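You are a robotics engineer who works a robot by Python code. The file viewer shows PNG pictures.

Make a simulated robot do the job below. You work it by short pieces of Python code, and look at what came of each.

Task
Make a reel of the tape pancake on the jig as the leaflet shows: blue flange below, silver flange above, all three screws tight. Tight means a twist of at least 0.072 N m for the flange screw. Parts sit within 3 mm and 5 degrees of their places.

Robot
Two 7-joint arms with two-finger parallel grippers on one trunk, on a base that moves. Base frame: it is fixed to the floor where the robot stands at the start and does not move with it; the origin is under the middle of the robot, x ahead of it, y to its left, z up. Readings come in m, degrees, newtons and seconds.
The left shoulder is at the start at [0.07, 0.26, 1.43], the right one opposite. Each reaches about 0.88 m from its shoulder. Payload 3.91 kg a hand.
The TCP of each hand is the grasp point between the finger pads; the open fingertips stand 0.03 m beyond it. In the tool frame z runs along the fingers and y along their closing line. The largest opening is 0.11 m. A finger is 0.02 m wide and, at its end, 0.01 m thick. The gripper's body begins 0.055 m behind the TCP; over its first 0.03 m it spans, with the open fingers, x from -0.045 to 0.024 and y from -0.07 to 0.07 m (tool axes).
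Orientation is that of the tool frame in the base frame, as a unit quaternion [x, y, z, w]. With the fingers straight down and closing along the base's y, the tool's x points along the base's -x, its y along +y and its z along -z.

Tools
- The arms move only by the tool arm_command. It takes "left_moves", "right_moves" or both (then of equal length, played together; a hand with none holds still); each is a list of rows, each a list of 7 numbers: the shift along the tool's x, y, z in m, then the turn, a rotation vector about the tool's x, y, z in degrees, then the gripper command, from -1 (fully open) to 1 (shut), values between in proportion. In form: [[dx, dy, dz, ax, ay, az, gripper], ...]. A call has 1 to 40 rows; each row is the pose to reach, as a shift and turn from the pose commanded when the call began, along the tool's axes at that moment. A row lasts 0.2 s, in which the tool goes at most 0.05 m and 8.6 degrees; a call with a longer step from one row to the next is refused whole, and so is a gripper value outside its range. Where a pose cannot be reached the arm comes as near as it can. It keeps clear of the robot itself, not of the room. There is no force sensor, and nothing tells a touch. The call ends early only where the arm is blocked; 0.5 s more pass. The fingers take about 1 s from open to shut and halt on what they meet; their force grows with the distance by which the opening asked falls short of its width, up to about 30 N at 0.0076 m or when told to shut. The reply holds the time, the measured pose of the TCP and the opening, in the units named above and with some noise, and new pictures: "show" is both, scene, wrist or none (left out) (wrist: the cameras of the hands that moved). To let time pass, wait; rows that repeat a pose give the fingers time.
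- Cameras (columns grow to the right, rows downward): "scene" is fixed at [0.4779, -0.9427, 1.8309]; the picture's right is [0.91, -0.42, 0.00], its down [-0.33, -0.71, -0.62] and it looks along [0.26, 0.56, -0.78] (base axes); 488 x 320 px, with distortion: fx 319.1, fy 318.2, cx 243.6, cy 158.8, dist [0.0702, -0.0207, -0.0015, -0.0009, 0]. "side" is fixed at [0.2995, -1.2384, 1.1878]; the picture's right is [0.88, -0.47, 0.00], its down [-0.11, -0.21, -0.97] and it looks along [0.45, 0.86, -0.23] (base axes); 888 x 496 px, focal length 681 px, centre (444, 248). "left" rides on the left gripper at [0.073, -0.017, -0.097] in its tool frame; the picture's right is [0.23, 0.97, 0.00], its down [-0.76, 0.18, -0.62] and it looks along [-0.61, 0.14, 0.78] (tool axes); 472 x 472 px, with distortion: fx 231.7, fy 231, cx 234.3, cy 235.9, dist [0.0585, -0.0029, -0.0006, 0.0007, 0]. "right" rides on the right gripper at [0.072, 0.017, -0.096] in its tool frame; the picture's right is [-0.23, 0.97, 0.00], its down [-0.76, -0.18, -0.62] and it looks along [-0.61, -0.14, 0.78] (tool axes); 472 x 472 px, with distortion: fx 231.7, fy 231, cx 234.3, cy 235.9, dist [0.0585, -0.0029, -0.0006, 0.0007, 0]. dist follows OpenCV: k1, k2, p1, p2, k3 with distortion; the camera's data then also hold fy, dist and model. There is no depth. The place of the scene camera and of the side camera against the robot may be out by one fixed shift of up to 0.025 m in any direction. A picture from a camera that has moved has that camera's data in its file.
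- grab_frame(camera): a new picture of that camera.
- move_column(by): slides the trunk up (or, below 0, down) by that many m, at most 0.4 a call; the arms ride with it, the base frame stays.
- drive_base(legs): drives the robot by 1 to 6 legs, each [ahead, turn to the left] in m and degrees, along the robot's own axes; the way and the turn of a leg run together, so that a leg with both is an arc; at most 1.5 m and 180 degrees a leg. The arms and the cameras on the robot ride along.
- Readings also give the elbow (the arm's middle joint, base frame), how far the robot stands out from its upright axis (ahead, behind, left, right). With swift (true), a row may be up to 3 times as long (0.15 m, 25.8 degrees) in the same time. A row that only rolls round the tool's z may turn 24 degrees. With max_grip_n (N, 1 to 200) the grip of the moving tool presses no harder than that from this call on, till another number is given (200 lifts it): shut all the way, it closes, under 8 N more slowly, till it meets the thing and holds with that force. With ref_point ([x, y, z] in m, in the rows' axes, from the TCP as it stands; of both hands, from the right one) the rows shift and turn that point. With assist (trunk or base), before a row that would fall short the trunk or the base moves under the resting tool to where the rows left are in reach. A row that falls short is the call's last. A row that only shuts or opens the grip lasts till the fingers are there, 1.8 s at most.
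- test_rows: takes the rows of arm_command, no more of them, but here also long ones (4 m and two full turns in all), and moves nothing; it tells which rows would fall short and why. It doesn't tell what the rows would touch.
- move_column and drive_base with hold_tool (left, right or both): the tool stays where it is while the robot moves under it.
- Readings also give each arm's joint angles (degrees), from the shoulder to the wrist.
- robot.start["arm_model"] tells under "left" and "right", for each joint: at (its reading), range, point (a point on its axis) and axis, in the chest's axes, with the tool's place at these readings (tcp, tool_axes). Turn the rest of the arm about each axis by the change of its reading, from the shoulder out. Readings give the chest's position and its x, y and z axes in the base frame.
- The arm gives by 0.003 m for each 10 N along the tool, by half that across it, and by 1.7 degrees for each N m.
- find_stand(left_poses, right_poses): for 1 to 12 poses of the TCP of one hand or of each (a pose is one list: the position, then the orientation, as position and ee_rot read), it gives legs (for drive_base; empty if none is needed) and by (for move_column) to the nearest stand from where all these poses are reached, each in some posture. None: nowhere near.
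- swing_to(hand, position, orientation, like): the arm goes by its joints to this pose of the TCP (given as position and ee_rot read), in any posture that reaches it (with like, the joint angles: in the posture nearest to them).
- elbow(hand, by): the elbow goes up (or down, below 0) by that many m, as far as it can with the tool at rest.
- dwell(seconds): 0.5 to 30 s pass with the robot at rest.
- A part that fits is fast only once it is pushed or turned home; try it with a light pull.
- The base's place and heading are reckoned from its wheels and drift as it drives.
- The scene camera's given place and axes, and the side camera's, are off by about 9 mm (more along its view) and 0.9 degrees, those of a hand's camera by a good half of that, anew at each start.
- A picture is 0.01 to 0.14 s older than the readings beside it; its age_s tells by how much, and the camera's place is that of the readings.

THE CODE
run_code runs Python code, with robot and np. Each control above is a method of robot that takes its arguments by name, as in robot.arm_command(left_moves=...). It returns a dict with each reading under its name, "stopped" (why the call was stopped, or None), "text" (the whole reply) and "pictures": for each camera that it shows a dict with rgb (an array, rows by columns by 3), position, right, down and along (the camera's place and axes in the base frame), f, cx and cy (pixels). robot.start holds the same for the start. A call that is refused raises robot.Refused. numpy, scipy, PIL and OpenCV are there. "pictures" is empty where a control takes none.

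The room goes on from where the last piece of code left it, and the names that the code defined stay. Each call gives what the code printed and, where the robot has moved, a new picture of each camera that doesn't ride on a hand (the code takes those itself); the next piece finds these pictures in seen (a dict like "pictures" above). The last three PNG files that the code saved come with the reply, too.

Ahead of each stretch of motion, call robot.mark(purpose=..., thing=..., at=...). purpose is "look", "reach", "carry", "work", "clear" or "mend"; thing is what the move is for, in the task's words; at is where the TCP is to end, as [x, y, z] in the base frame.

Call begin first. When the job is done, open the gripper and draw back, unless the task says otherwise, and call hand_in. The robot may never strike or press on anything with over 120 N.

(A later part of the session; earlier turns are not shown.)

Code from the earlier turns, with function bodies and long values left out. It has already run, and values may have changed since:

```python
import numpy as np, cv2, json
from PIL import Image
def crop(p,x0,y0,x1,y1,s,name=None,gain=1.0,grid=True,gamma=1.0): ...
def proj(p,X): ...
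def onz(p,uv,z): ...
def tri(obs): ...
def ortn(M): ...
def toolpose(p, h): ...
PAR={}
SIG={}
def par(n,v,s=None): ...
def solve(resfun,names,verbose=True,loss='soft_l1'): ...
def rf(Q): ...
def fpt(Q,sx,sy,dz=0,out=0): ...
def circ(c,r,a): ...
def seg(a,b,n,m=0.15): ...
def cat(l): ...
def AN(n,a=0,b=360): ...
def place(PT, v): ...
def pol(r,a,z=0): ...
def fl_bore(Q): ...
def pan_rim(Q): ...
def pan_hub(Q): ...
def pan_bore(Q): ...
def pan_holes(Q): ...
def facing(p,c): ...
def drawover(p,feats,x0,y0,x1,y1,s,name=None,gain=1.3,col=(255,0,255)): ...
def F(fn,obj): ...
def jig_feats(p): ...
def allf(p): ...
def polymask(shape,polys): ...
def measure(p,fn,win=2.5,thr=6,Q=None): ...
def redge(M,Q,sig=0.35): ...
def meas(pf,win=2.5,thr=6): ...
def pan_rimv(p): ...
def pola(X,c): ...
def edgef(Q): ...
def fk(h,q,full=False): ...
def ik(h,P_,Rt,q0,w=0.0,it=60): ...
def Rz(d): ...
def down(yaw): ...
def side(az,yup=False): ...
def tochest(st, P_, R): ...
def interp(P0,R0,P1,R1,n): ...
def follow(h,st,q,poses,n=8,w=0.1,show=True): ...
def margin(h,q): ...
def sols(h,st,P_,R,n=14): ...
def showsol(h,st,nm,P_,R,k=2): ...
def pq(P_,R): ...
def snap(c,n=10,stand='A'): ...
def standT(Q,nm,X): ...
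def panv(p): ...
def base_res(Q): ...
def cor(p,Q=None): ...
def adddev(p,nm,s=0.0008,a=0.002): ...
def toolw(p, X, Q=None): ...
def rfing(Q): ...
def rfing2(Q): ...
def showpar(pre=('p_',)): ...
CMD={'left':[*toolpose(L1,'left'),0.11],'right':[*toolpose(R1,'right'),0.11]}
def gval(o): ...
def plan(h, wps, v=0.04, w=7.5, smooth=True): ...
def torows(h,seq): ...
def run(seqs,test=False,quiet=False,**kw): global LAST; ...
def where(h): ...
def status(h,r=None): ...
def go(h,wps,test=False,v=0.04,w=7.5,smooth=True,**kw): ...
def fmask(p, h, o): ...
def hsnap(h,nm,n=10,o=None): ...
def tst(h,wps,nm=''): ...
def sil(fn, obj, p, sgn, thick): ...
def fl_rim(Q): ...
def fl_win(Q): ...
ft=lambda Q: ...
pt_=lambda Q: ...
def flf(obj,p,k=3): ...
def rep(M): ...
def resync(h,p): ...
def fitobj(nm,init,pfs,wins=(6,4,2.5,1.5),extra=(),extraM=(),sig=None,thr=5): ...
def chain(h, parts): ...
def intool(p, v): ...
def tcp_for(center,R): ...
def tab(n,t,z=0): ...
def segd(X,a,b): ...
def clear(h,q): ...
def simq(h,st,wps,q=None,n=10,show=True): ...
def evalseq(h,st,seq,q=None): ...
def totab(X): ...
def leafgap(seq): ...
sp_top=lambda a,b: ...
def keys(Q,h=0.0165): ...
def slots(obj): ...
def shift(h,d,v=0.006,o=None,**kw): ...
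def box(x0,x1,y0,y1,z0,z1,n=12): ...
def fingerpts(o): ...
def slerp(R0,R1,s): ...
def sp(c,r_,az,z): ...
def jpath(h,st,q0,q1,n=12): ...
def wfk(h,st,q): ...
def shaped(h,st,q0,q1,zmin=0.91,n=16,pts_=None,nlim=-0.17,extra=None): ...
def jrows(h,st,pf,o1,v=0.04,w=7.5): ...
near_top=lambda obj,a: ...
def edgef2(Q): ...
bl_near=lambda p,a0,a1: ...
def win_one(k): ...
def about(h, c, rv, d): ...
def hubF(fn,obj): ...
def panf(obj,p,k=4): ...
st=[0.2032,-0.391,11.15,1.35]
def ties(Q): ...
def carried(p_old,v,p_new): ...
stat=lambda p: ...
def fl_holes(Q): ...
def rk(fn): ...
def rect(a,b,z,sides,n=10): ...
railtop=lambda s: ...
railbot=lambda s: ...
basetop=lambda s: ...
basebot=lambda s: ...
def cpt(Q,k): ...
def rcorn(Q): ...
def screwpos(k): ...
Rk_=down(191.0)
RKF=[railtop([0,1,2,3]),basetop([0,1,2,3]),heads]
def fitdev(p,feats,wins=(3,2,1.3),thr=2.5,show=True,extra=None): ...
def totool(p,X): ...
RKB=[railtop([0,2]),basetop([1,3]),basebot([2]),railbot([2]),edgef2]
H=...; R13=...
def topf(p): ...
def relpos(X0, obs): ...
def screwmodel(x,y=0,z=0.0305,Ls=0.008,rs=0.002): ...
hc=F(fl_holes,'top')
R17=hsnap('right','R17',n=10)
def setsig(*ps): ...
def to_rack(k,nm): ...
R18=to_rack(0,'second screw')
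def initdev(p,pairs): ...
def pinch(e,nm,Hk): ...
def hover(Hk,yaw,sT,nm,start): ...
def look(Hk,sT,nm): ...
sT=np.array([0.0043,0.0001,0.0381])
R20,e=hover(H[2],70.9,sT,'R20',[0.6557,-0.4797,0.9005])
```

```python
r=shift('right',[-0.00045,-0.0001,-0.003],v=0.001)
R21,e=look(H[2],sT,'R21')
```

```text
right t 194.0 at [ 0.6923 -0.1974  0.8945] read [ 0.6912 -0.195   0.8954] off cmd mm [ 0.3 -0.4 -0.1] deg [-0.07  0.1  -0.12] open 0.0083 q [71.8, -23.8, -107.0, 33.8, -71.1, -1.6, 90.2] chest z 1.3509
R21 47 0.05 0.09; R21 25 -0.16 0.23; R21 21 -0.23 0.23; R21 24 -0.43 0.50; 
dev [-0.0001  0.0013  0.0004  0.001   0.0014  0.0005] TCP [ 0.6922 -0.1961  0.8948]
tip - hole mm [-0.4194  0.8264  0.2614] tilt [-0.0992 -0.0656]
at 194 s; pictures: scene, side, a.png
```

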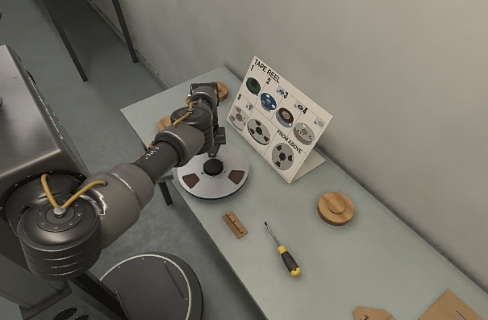

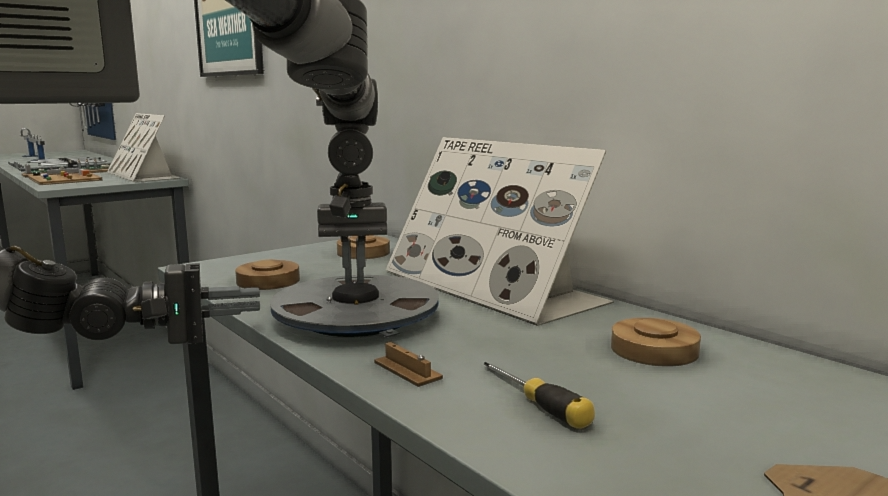

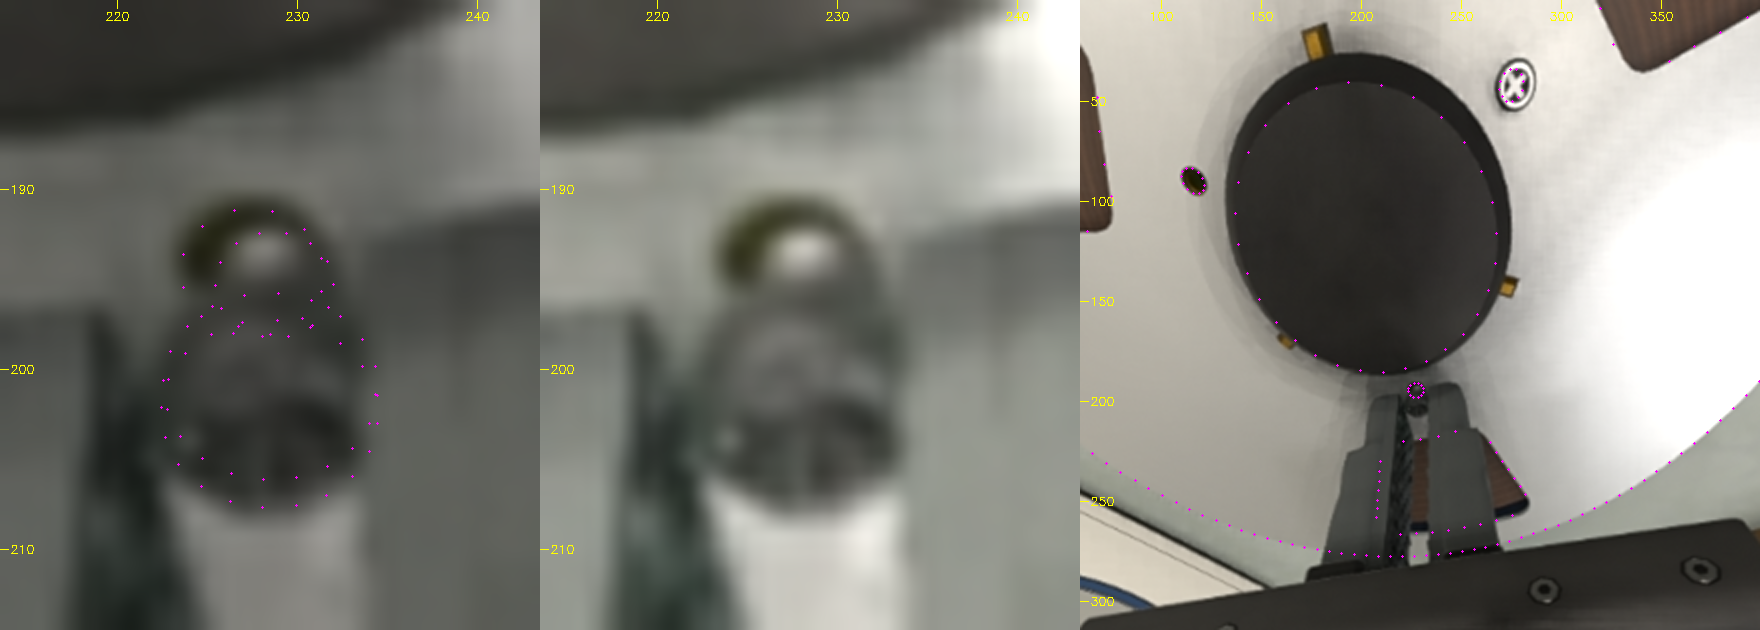

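```python
r=shift('right',[0.0004,-0.0012,0.0002],v=0.001)
R22,e=look(H[2],sT,'R22')
```

```text
right t 194.9 at [ 0.6935 -0.1966  0.8953] read [ 0.6943 -0.1968  0.8956] off cmd mm [1.1 1.6 0.5] deg [-0.07  0.02 -0.2 ] open 0.0083 q [71.9, -23.4, -106.7, 34.5, -71.3, -1.9, 90.4] chest z 1.3509
R22 48 0.06 0.09; R22 25 -0.06 0.22; R22 22 -0.23 0.23; R22 27 -0.14 0.55; 
dev [-0.0006 -0.0007  0.0002  0.0008  0.0014  0.0008] TCP [ 0.693  -0.1973  0.8955]
tip - hole mm [ 0.3945 -0.3555  0.97  ] tilt [-0.0228 -0.0745]
at 195 s; pictures: scene, side, a.png
```

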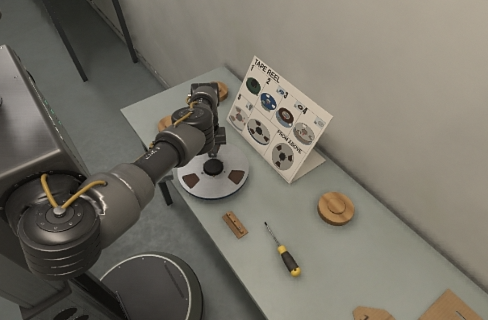

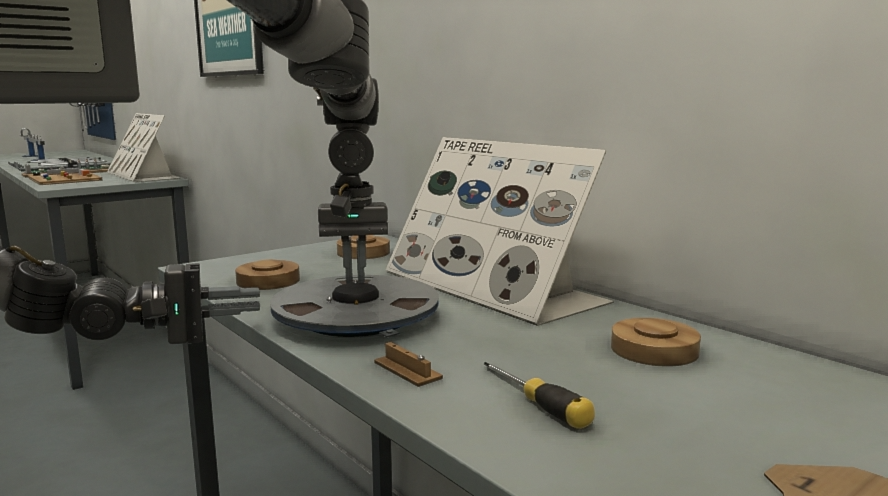

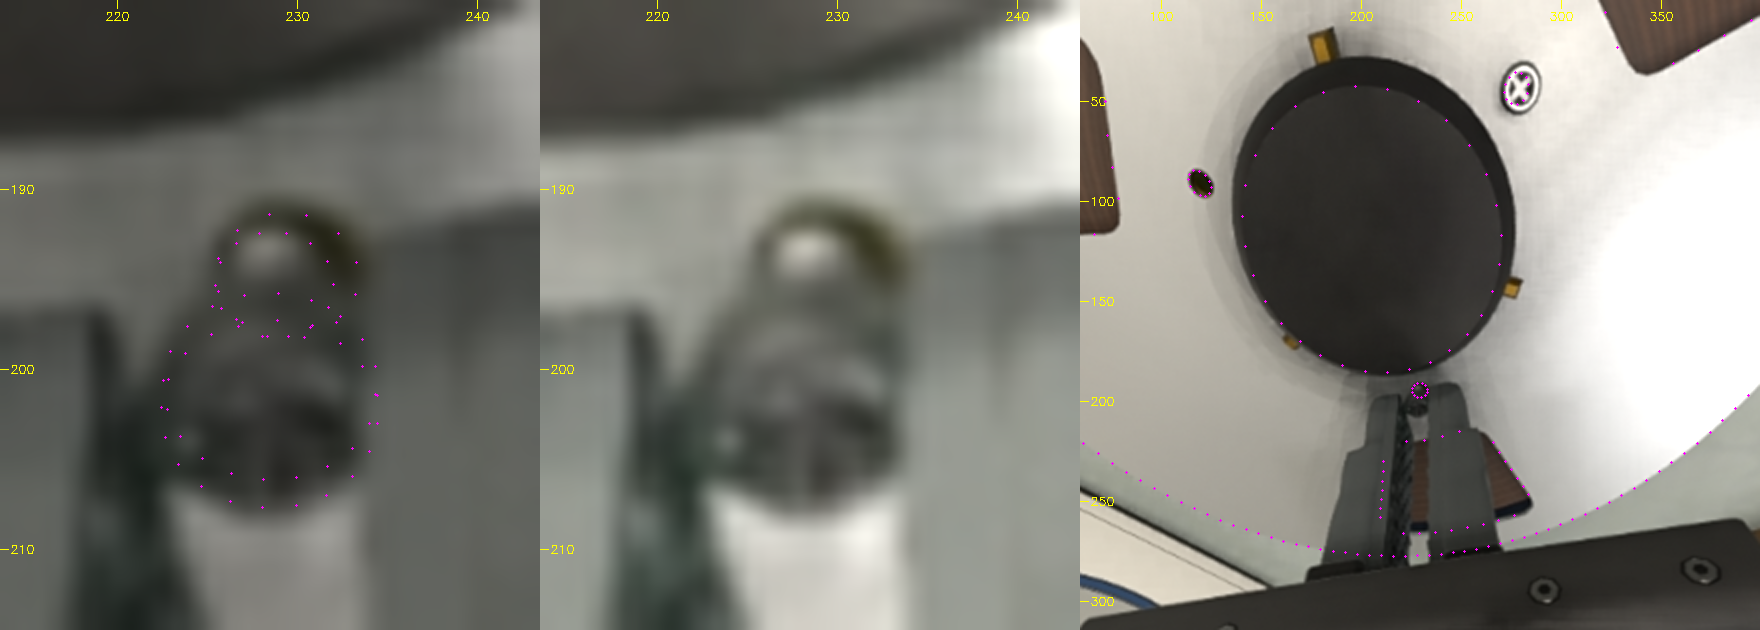

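```python
P0=CMD['right'][0].copy()
r=go('right',[(P0+[-0.0002,-0.0002,-0.0018],None,0.0),(P0+[-0.0002,-0.0004,-0.0048],None,0.0)],v=0.001)
R23,e=look(H[2],sT,'R23')
```

```text
right t 196.6 at [ 0.6928 -0.1979  0.8906] read [ 0.6925 -0.1973  0.8904] off cmd mm [0.6 0.7 0.7] deg [-0.1   0.1  -0.14] open 0.0083 q [71.3, -23.6, -107.1, 33.6, -70.7, -1.8, 89.9] chest z 1.3509
R23 43 0.03 0.11; R23 24 0.14 0.16; R23 24 -0.37 0.41; R23 22 -0.40 0.47; 
dev [-0.0005  0.0003 -0.0002  0.0011  0.0016  0.0016] TCP [ 0.6923 -0.1976  0.8904]
tip - hole mm [-0.3068 -0.718  -4.1511] tilt [-0.0955 -0.1046]
at 197 s; pictures: scene, side, a.png
```

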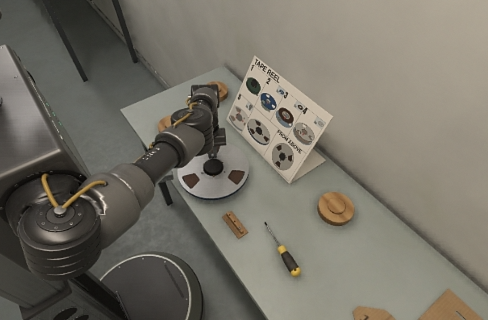

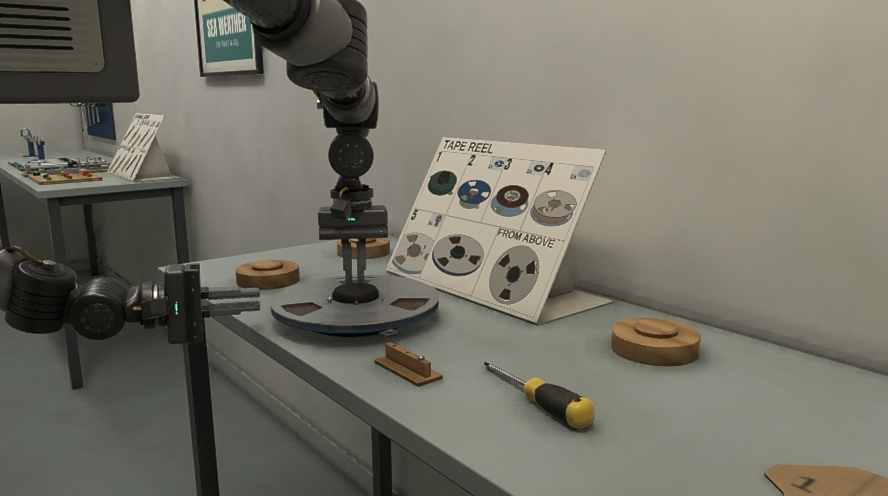

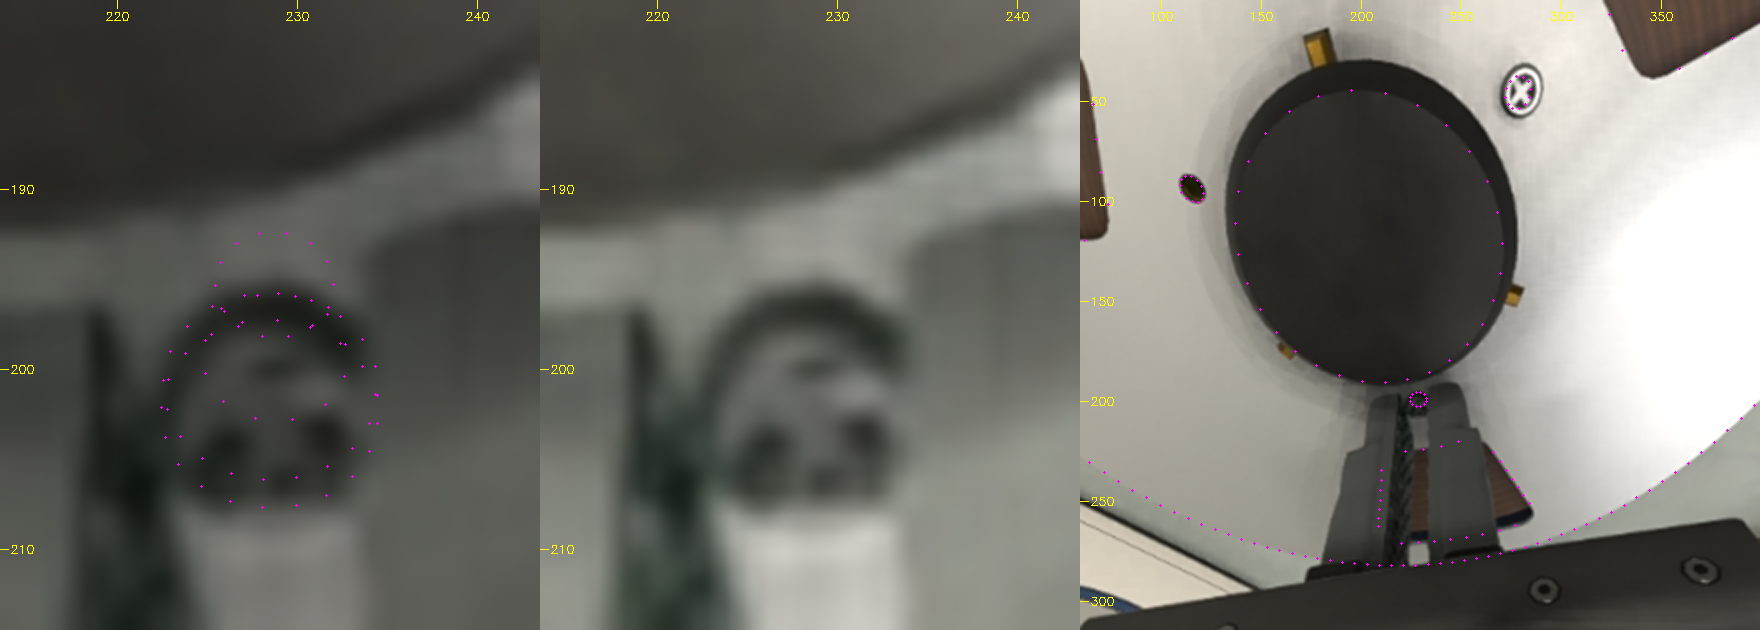

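```python
def letgo(nm,key):
    P0=CMD['right'][0].copy()
    robot.mark(purpose='clear',thing=nm,at=[float(x) for x in P0+[0,0,0.025]])
    seq=chain('right',[('grip',0.016,3),[(P0+[0,0,0.012],None,0.016,0.006),(P0+[0,-0.002,0.026],None,0.016,0.012)]])
    r=run({'right':seq})
    p=hsnap('right',key,n=10); setsig(p); fitdev(p,topf(p)[:3],wins=(5,3,2,1.3)); CMD['right'][0]=toolw(p,[0,0,0.])
    drawover(p,[hc],100,20,310,215,5,'b.png',gain=1.2); return p
R24=letgo('second screw','R24')
def to_rack(k,nm):
    s=screwpos(k); Pg=np.r_[s[:2],0.8738]-0.0036*Rk_[:,0]+[0.0008,0.001,0]
    robot.mark(purpose='reach',thing=nm,at=[float(x) for x in Pg])
    seq=plan('right',[(Pg+[-0.001,0.012,0.036],Rk_,0.016),(Pg+[0,0,0.012],Rk_,0.016,0.014),(Pg,Rk_,0.016,0.003)],v=0.035,w=8.3)
    r=run({'right':seq})
    p=hsnap('right','Rk%d'%k,n=8); setsig(p); crop(p,110,150,290,250,7,'a.png',gain=1.5); return p
R25=to_rack(-1,'third screw')
```

```text
right t 199.0 at [ 0.6928 -0.1996  0.9166] read [ 0.692  -0.1984  0.9171] off cmd mm [0.6 1.  0.7] deg [-0.05  0.03 -0.2 ] open 0.0162 q [73.4, -20.8, -100.9, 40.2, -75.1, -6.3, 92.1] chest z 1.3492
R24 55 0.04 0.08; R24 28 0.17 0.22; R24 24 -0.31 0.37; 
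dev [-0.0011  0.0007 -0.0002  0.0013  0.0012  0.0021] TCP [ 0.6918 -0.199   0.9164]
right t 203.7 at [ 0.6636 -0.51    0.877 ] read [ 0.6649 -0.5087  0.8756] off cmd mm [ 0.6 -2.5  3.2] deg [-0.06 -0.08 -0.11] open 0.0162 q [80.6, 25.3, -123.4, 104.4, -55.2, -17.2, -13.4] chest z 1.3495
at 204 s; pictures: scene, side, b.png, a.png
```

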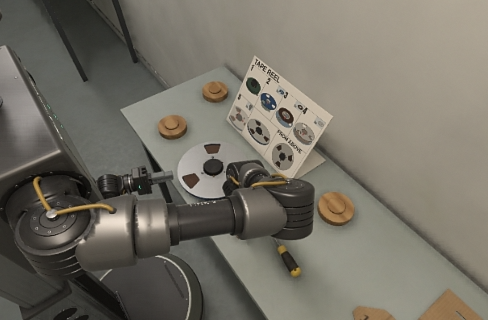

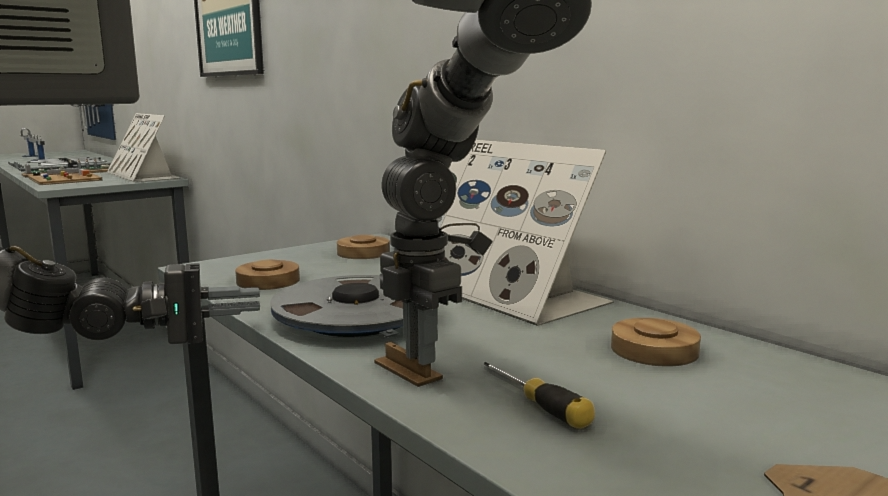

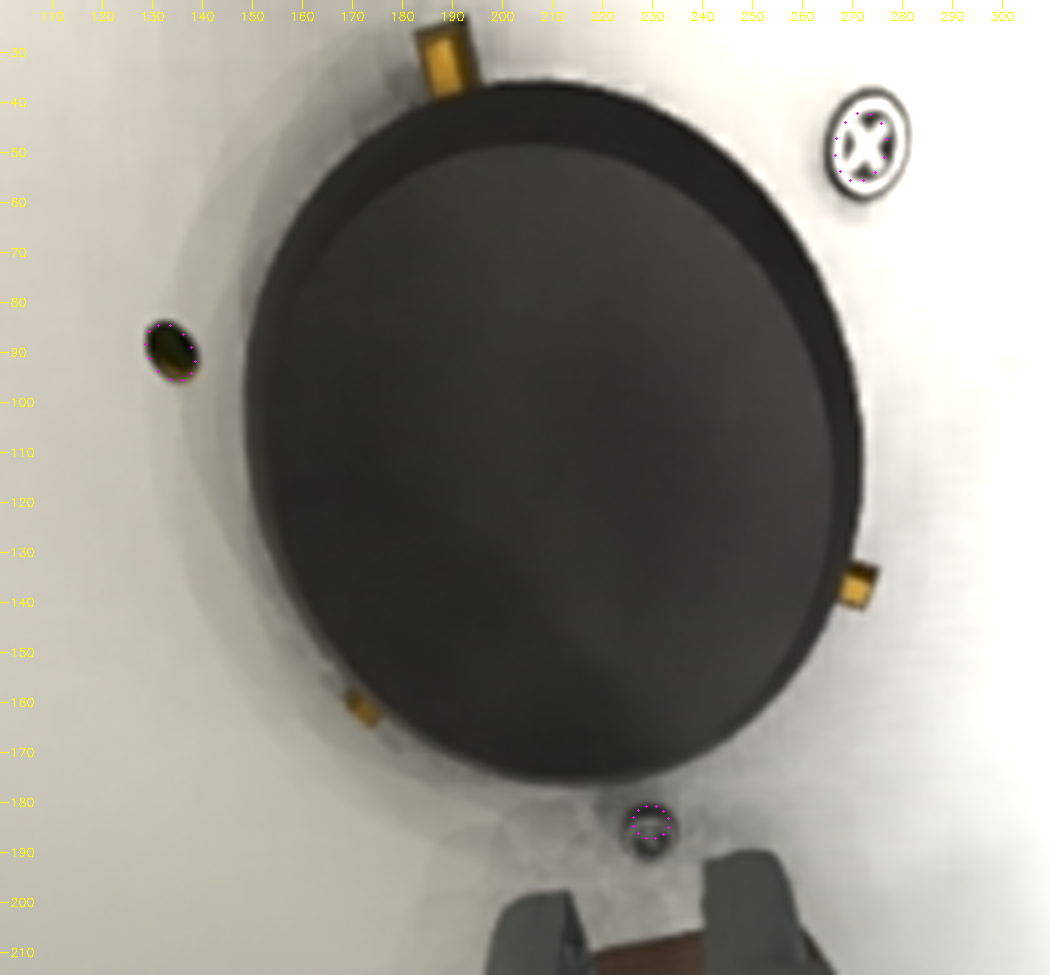

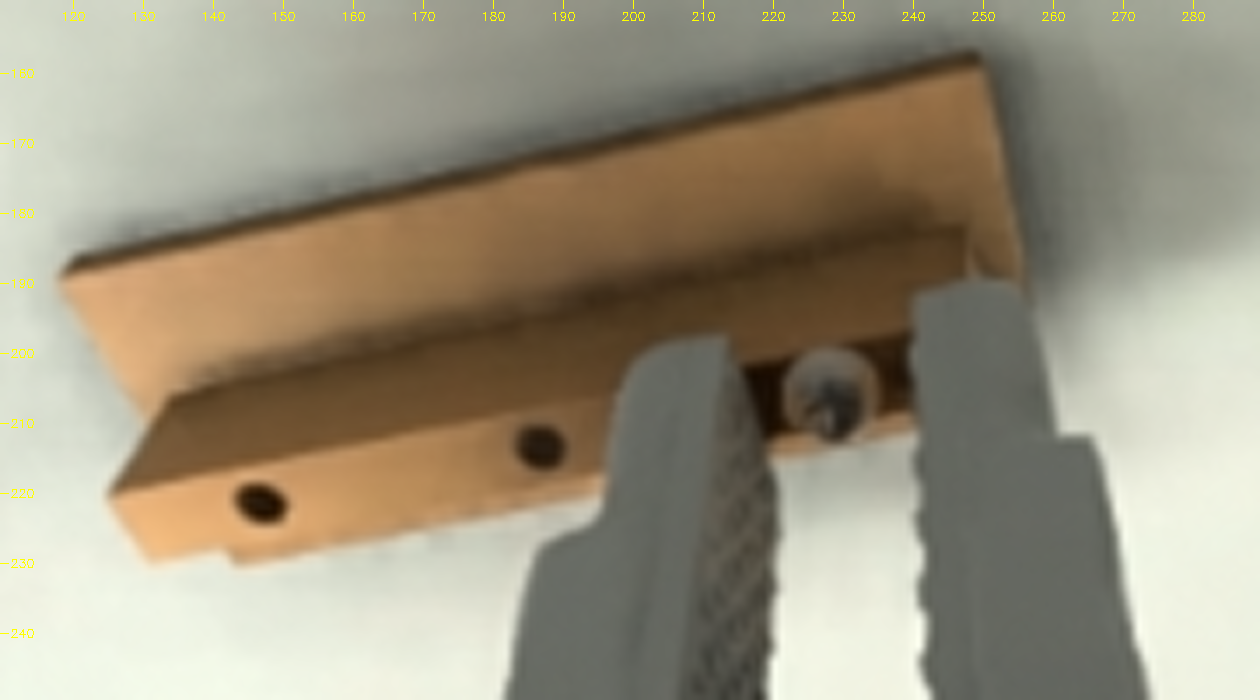

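```python
initdev(R25,[(screwpos(1),(146.8,221.6)),(screwpos(0),(186.7,213.5)),(cpt(PAR,(1,-1,'base',1))[0],(117.6,189.2)),(cpt(PAR,(1,-1,'rail',0))[0],(125,220.3)),(cpt(PAR,(-1,-1,'base',1))[0],(250,159))])
fitdev(R25,RKB,wins=(1.5,1.2)); e=totool(R25,screwpos(-1)); print(e)
P0=CMD['right'][0]+Rk_@np.array([e[0]-0.0036,e[1],0])
r=run({'right':[(CMD['right'][0]*0.5+P0*0.5+[0,0,0.001],Rk_,0.016),(P0+[0,0,0.0005],Rk_,0.016),(P0,Rk_,0.016)]})
R26=pinch(np.array([0,0,e[2]]),'third screw',H[1])
```

```text
Rk-1 18 -0.01 0.11; Rk-1 5 -0.15 0.15; Rk-1 10 0.02 0.04; Rk-1 9 -0.03 0.71; Rk-1 1 0.12 0.12; 
dev [ 0.0012  0.0015 -0.0011  0.0004  0.      0.0005] TCP [ 0.6648 -0.5085  0.8759]
[ 0.001  -0.0005  0.0311]
right t 204.5 at [ 0.6611 -0.5093  0.8765] read [ 0.6611 -0.5076  0.8759] off cmd mm [ 0.7 -1.9  2.7] deg [ 0.03 -0.29 -0.12] open 0.0162 q [80.4, 25.3, -123.3, 105.0, -55.3, -17.8, -13.0] chest z 1.3501
right t 206.2 at [ 0.6611 -0.5083  0.8769] read [ 0.6606 -0.5085  0.8773] off cmd mm [ 0.7 -0.9  4.2] deg [ 0.05 -0.08 -0.06] open 0.0087 q [80.4, 25.3, -123.3, 104.9, -55.4, -17.4, -13.1] chest z 1.3501
right t 208.1 at [ 0.662  -0.5072  0.9022] read [ 0.6626 -0.5082  0.9014] off cmd mm [1.6 0.3 1.4] deg [ 0.07  0.04 -0.22] open 0.0087 q [83.3, 26.1, -122.1, 108.3, -58.0, -16.2, -10.5] chest z 1.3495
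at 208 s; pictures: scene, side, a.png
```

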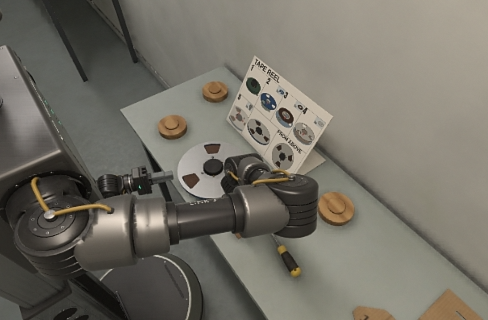

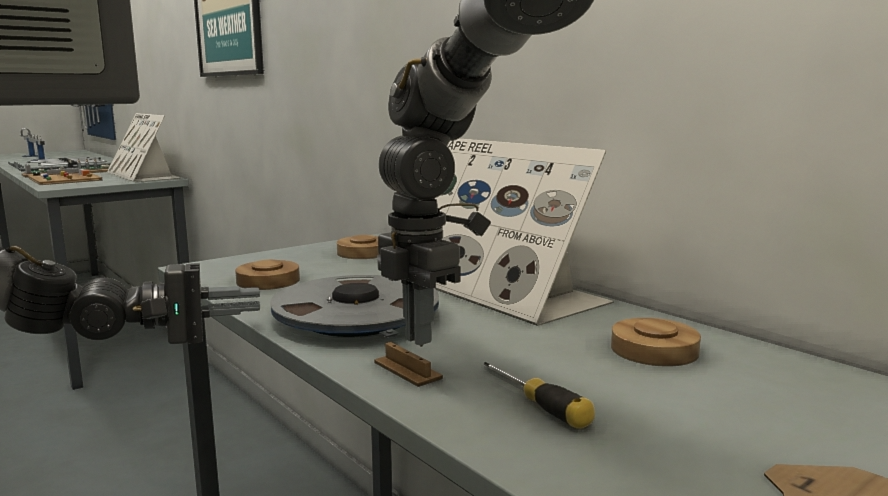

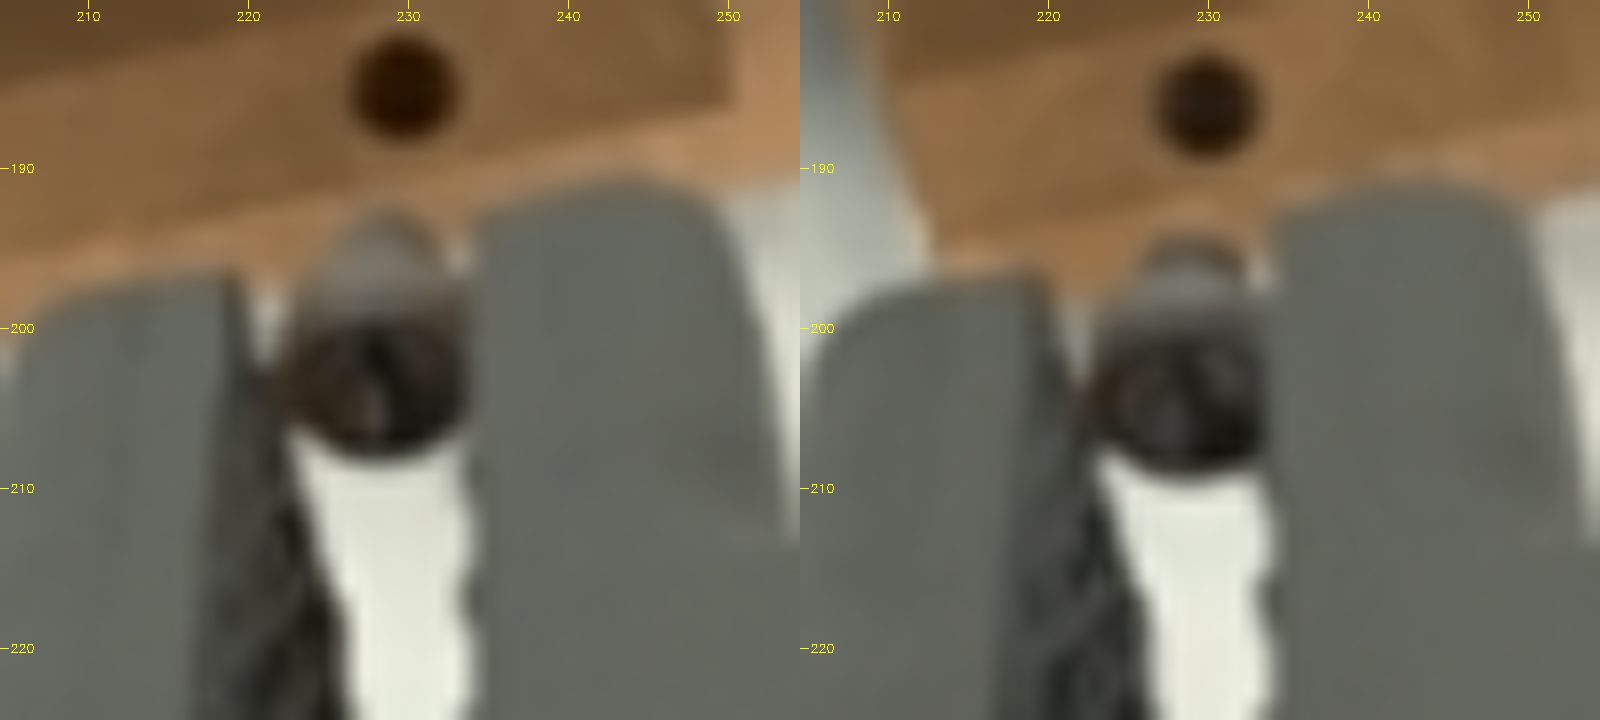

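```python
sT=np.array([0.0042,0.0,0.0384])
H[1]=PAR['top'][:3]+pol(0.0473,np.radians(310.85))
R27,e=hover(H[1],310.9,sT,'R27',[0.6622,-0.5076,0.9016])
D27=snap('side',6); crop(D27,365,280,400,310,24,'b.png',gain=1.4);
```

```text
22 (np.float64(5.771586099903355e-07), np.float64(10.775587358260344), array([0.1693, 0.1647])) [  88.0431  -12.2244 -135.6095   70.789   -45.9646   11.6519 -121.2116]
right t 212.8 at [ 0.7075 -0.2861  0.8972] read [ 0.7072 -0.2854  0.8967] off cmd mm [-1.6 -1.2 -0.6] deg [ 0.3   0.03 -0.11] open 0.0087 q [84.0, -9.1, -126.9, 69.1, -53.9, 6.4, -127.3] chest z 1.3527
R27 44 0.04 0.15; R27 26 0.05 0.34; R27 21 -0.42 0.42; R27 17 0.45 0.74; 
dev [ 0.0001  0.0004 -0.      0.0003  0.0005  0.0012] TCP [ 0.7076 -0.2857  0.8972]
tip - hole mm [-1.4802 -0.5646  2.3757] tilt [-0.0326  0.2978]
at 213 s; pictures: scene, side, a.png, b.png
```

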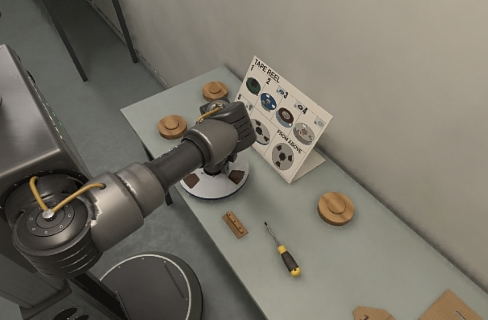

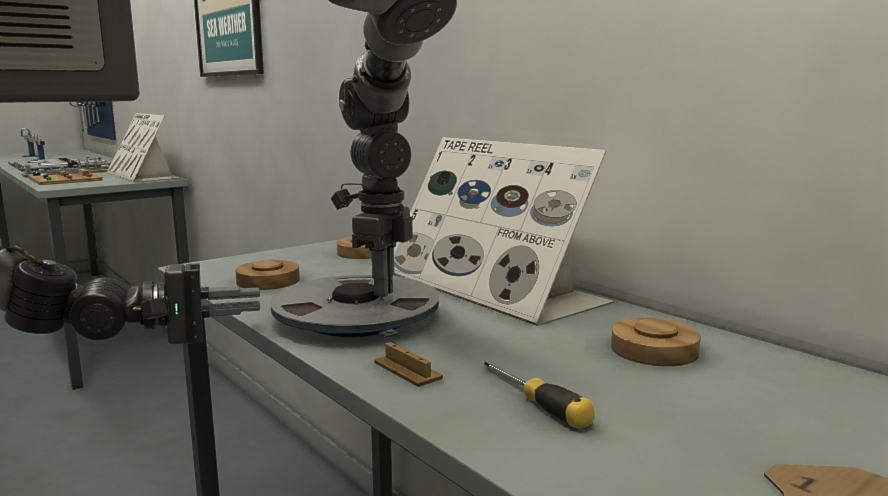

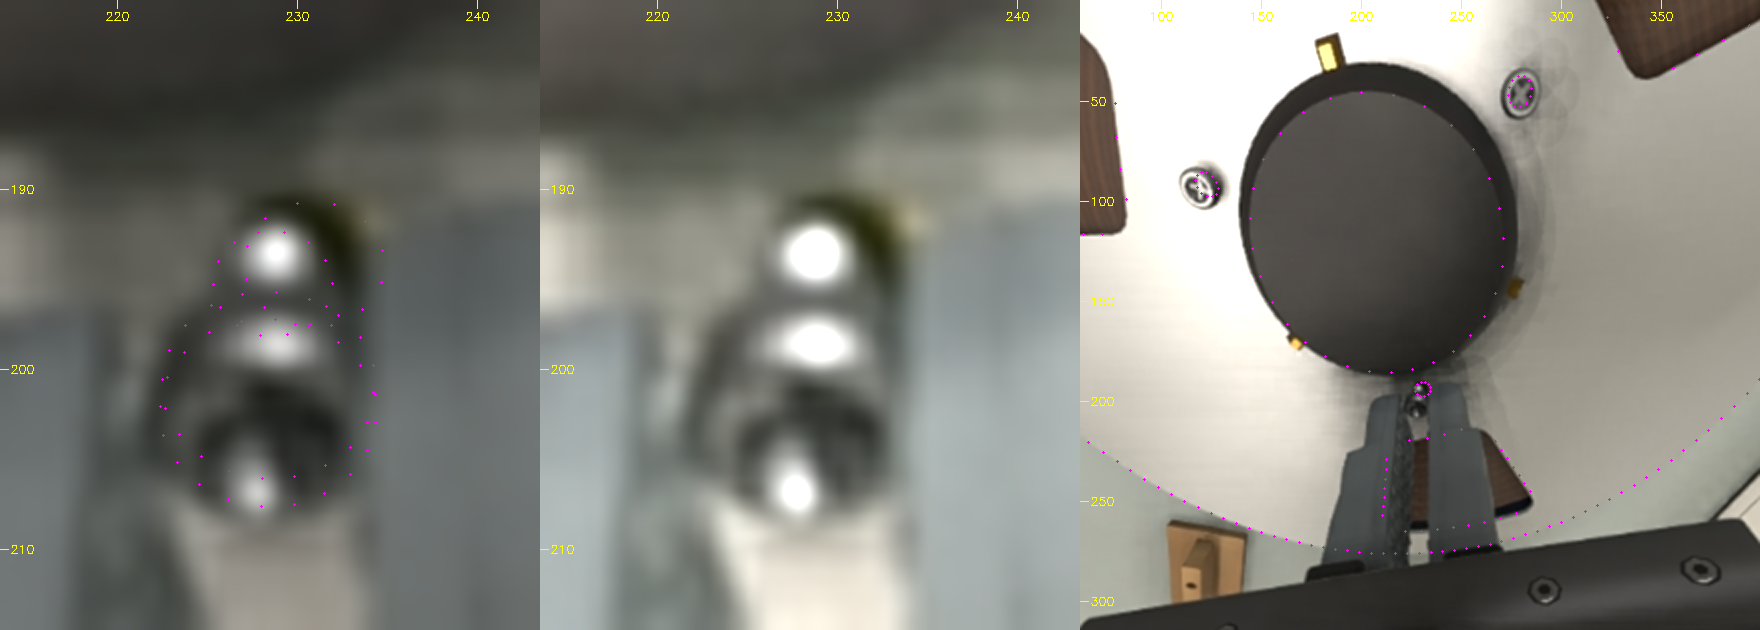

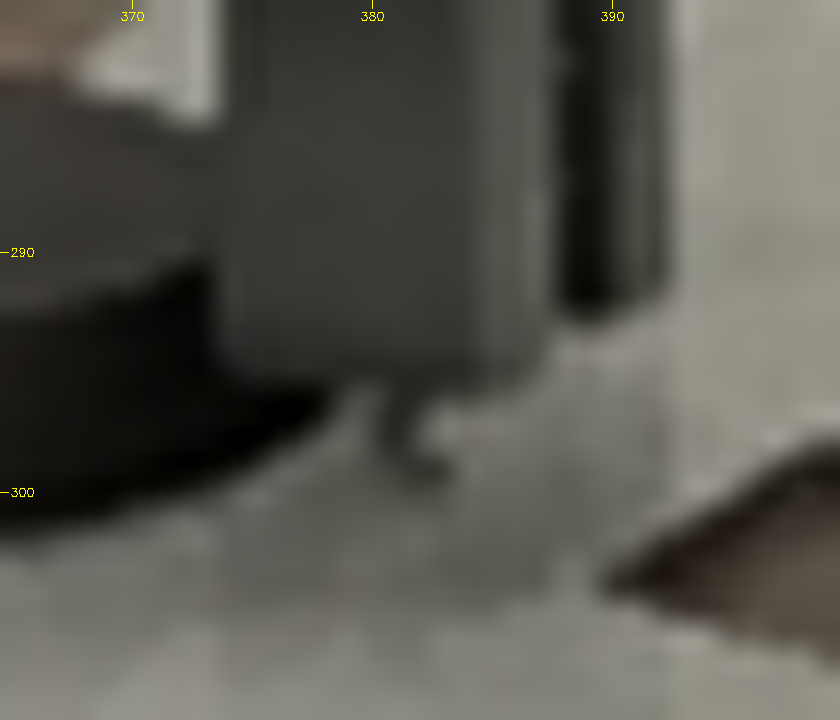

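```python
r=shift('right',[0.0014,0.0006,-0.0014],v=0.001)
R28,e=look(H[1],sT,'R28')
```

```text
right t 213.9 at [ 0.7094 -0.2869  0.8955] read [ 0.7096 -0.2853  0.8949] off cmd mm [-1.  -2.6 -0.9] deg [ 0.2   0.03 -0.23] open 0.0087 q [83.8, -9.3, -127.1, 68.3, -53.8, 6.7, -127.7] chest z 1.3527
R28 47 0.03 0.12; R28 26 0.07 0.36; R28 20 -0.46 0.60; R28 11 -0.43 0.75; 
dev [ 0.0001  0.002  -0.      0.0006  0.0012  0.0029] TCP [ 0.7095 -0.2849  0.8955]
tip - hole mm [0.4195 0.1294 0.707 ] tilt [-0.0339  0.2033]
at 214 s; pictures: scene, side, a.png
```

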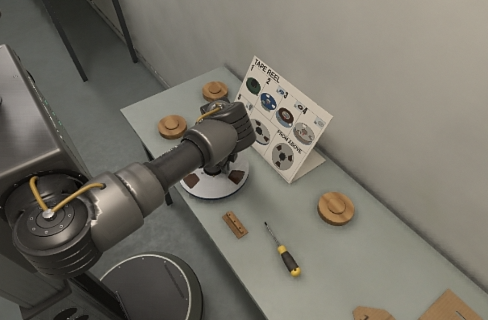

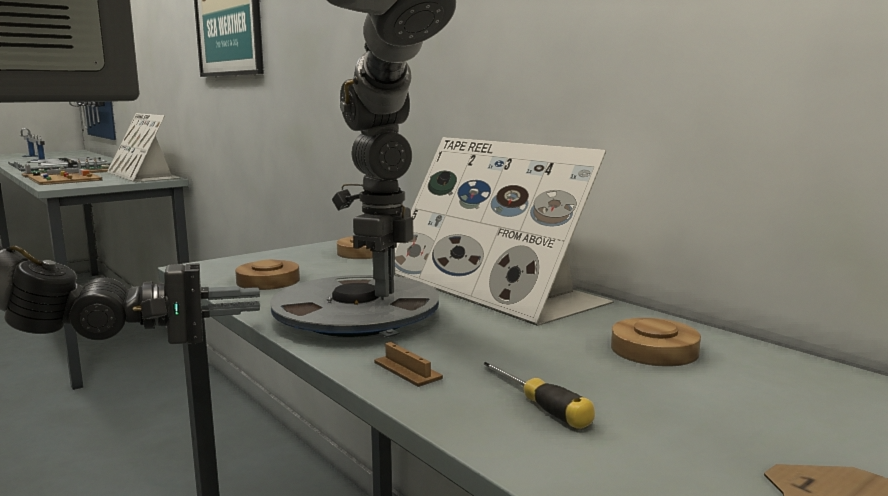

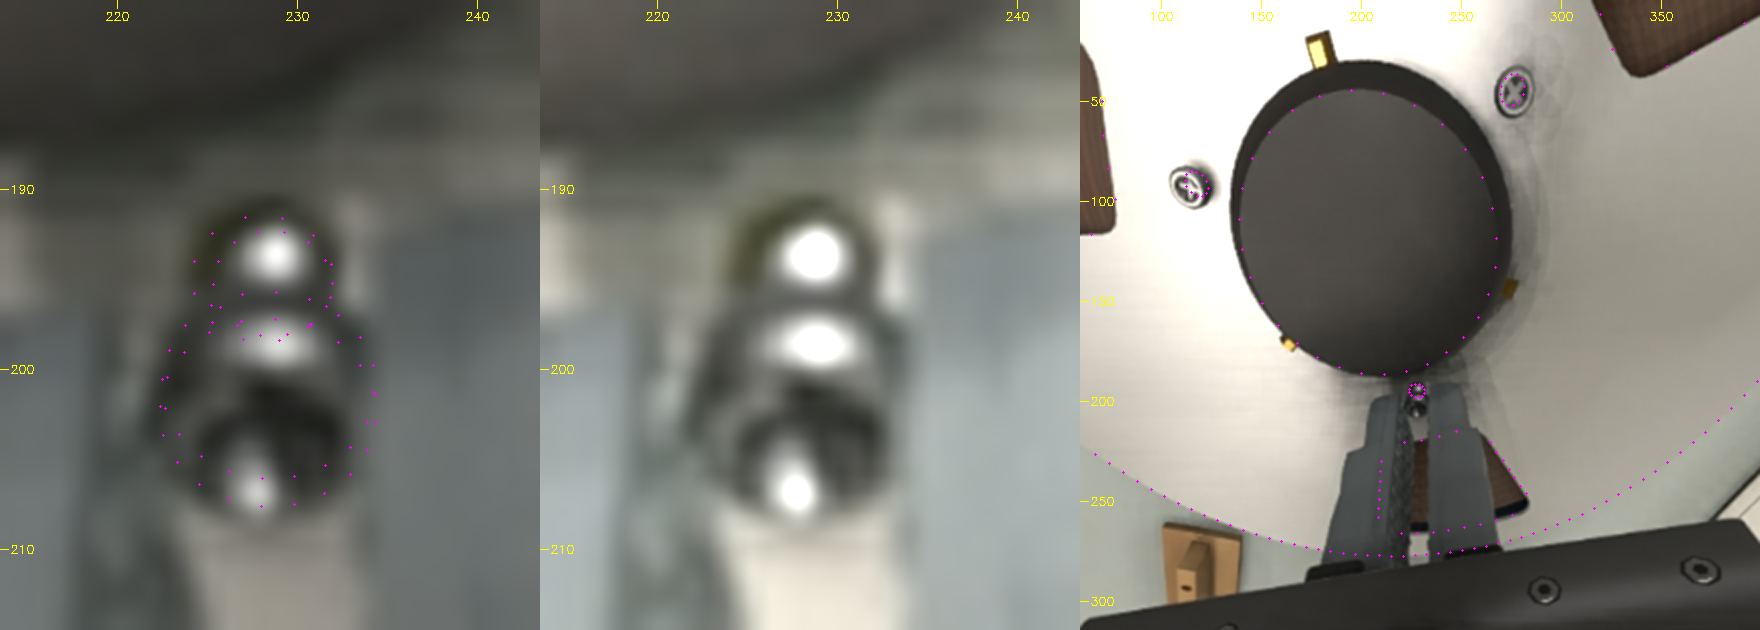

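```python
P0=CMD['right'][0].copy()
r=go('right',[(P0+[-0.0004,0,-0.0012],None,0.0),(P0+[-0.0004,0,-0.0046],None,0.0)],v=0.001)
R29,e=look(H[1],sT,'R29')
if e[2]<-0.003 and np.hypot(*e[:2])<0.001:
    R30=letgo('third screw','R30'); D30=snap('side',8); crop(D30,315,275,400,310,16,'c.png',gain=1.4)
```

```text
right t 215.6 at [ 0.7083 -0.285   0.8916] read [ 0.7081 -0.284   0.8928] off cmd mm [-1.8 -0.7 -0.2] deg [ 0.28 -0.04 -0.12] open 0.0087 q [82.5, -8.6, -123.9, 67.6, -56.5, 4.8, -129.7] chest z 1.3496
R29 46 0.04 0.13; R29 26 0.04 0.29; R29 20 -0.19 0.19; R29 11 -0.32 0.55; 
dev [0.0005 0.0005 0.0007 0.0003 0.0015 0.0016] TCP [ 0.7087 -0.2845  0.8923]
tip - hole mm [-0.3342  0.6136 -2.4975] tilt [0.0412 0.2774]
at 216 s; pictures: scene, side, a.png
```

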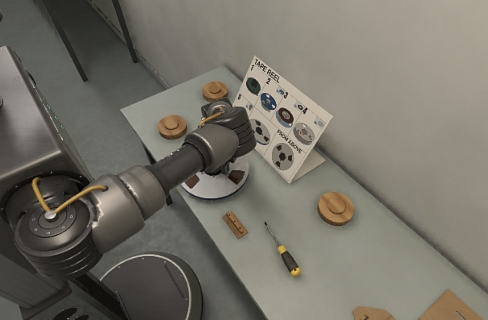

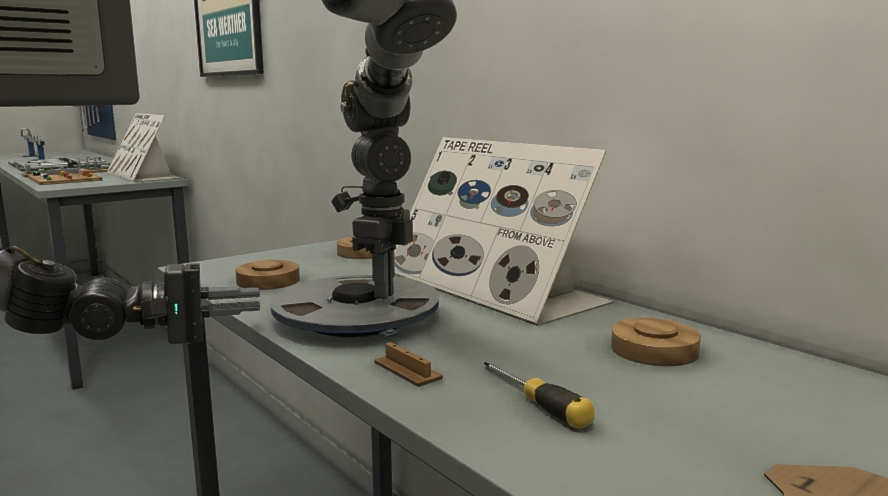

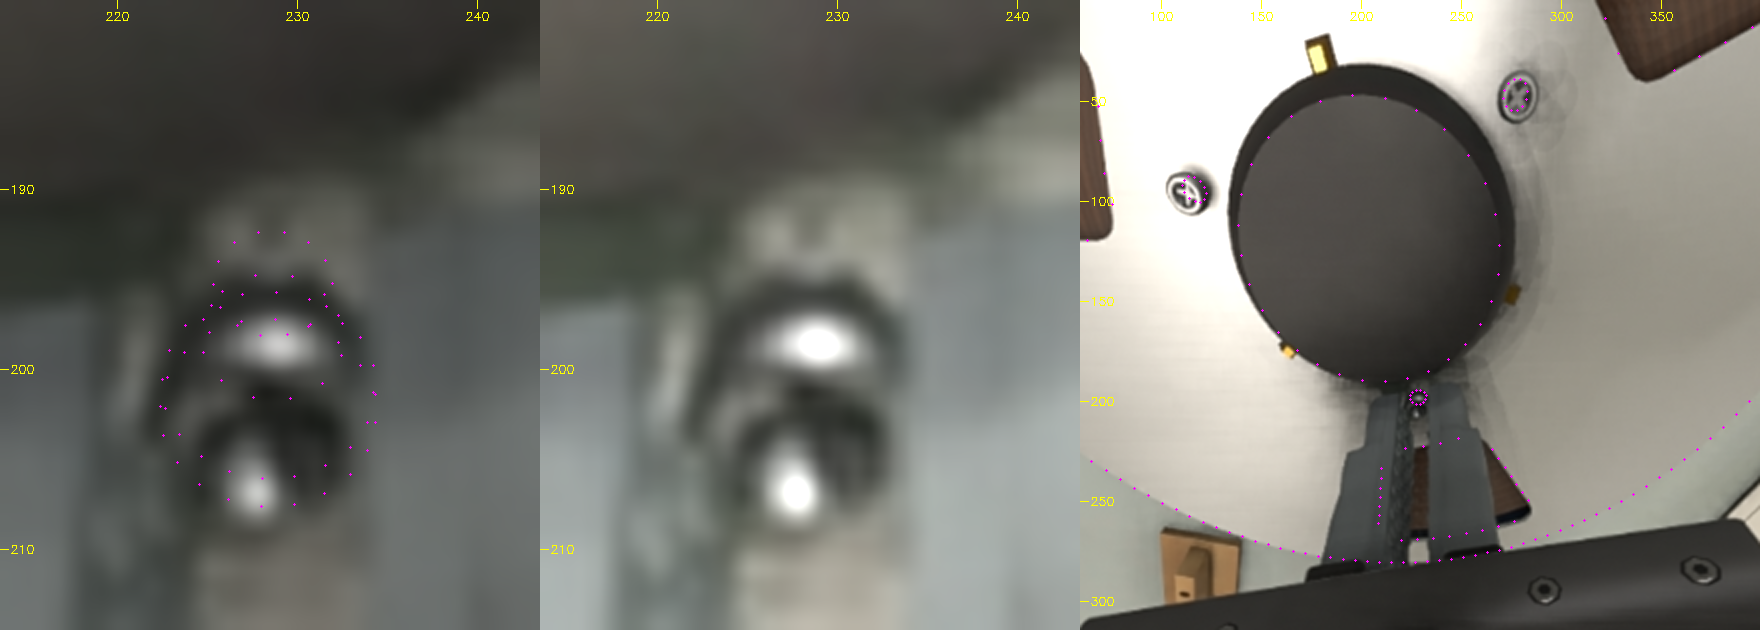

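```python
r=shift('right',[0.0001,-0.0003,-0.0017],v=0.001)
R29,e=look(H[1],sT,'R29b')
if e[2]<-0.003 and np.hypot(*e[:2])<0.0012:
    R30=letgo('third screw','R30'); D30=snap('side',8); crop(D30,315,275,400,310,16,'c.png',gain=1.4)
```

```text
right t 216.6 at [ 0.7076 -0.2856  0.891 ] read [ 0.7084 -0.285   0.891 ] off cmd mm [-2.6 -1.   0.8] deg [ 0.35 -0.09 -0.19] open 0.0085 q [82.3, -8.6, -124.0, 67.5, -56.4, 4.7, -129.8] chest z 1.3496
R29b 36 0.05 0.10; R29b 25 0.03 0.52; R29b 18 -0.21 0.22; R29b 17 -0.34 0.83; 
dev [ 0.0011  0.001   0.0005 -0.      0.0015  0.0021] TCP [ 0.7087 -0.2846  0.8915]
tip - hole mm [-0.3849  0.4653 -3.3483] tilt [0.0891 0.3516]
right t 219.1 at [ 0.7084 -0.2884  0.9157] read [ 0.7095 -0.2863  0.915 ] off cmd mm [-1.7 -1.9 -0.4] deg [-0.1   0.12 -0.11] open 0.0155 q [85.1, -7.5, -122.5, 71.0, -58.3, 5.3, -128.2] chest z 1.3496
R30 57 -0.00 0.16; R30 27 0.06 0.42; R30 20 -0.15 0.17; 
dev [ 0.0004  0.0012 -0.0011 -0.0001  0.0011  0.0009] TCP [ 0.7088 -0.2872  0.9147]
at 219 s; pictures: scene, side, a.png, b.png, c.png
```

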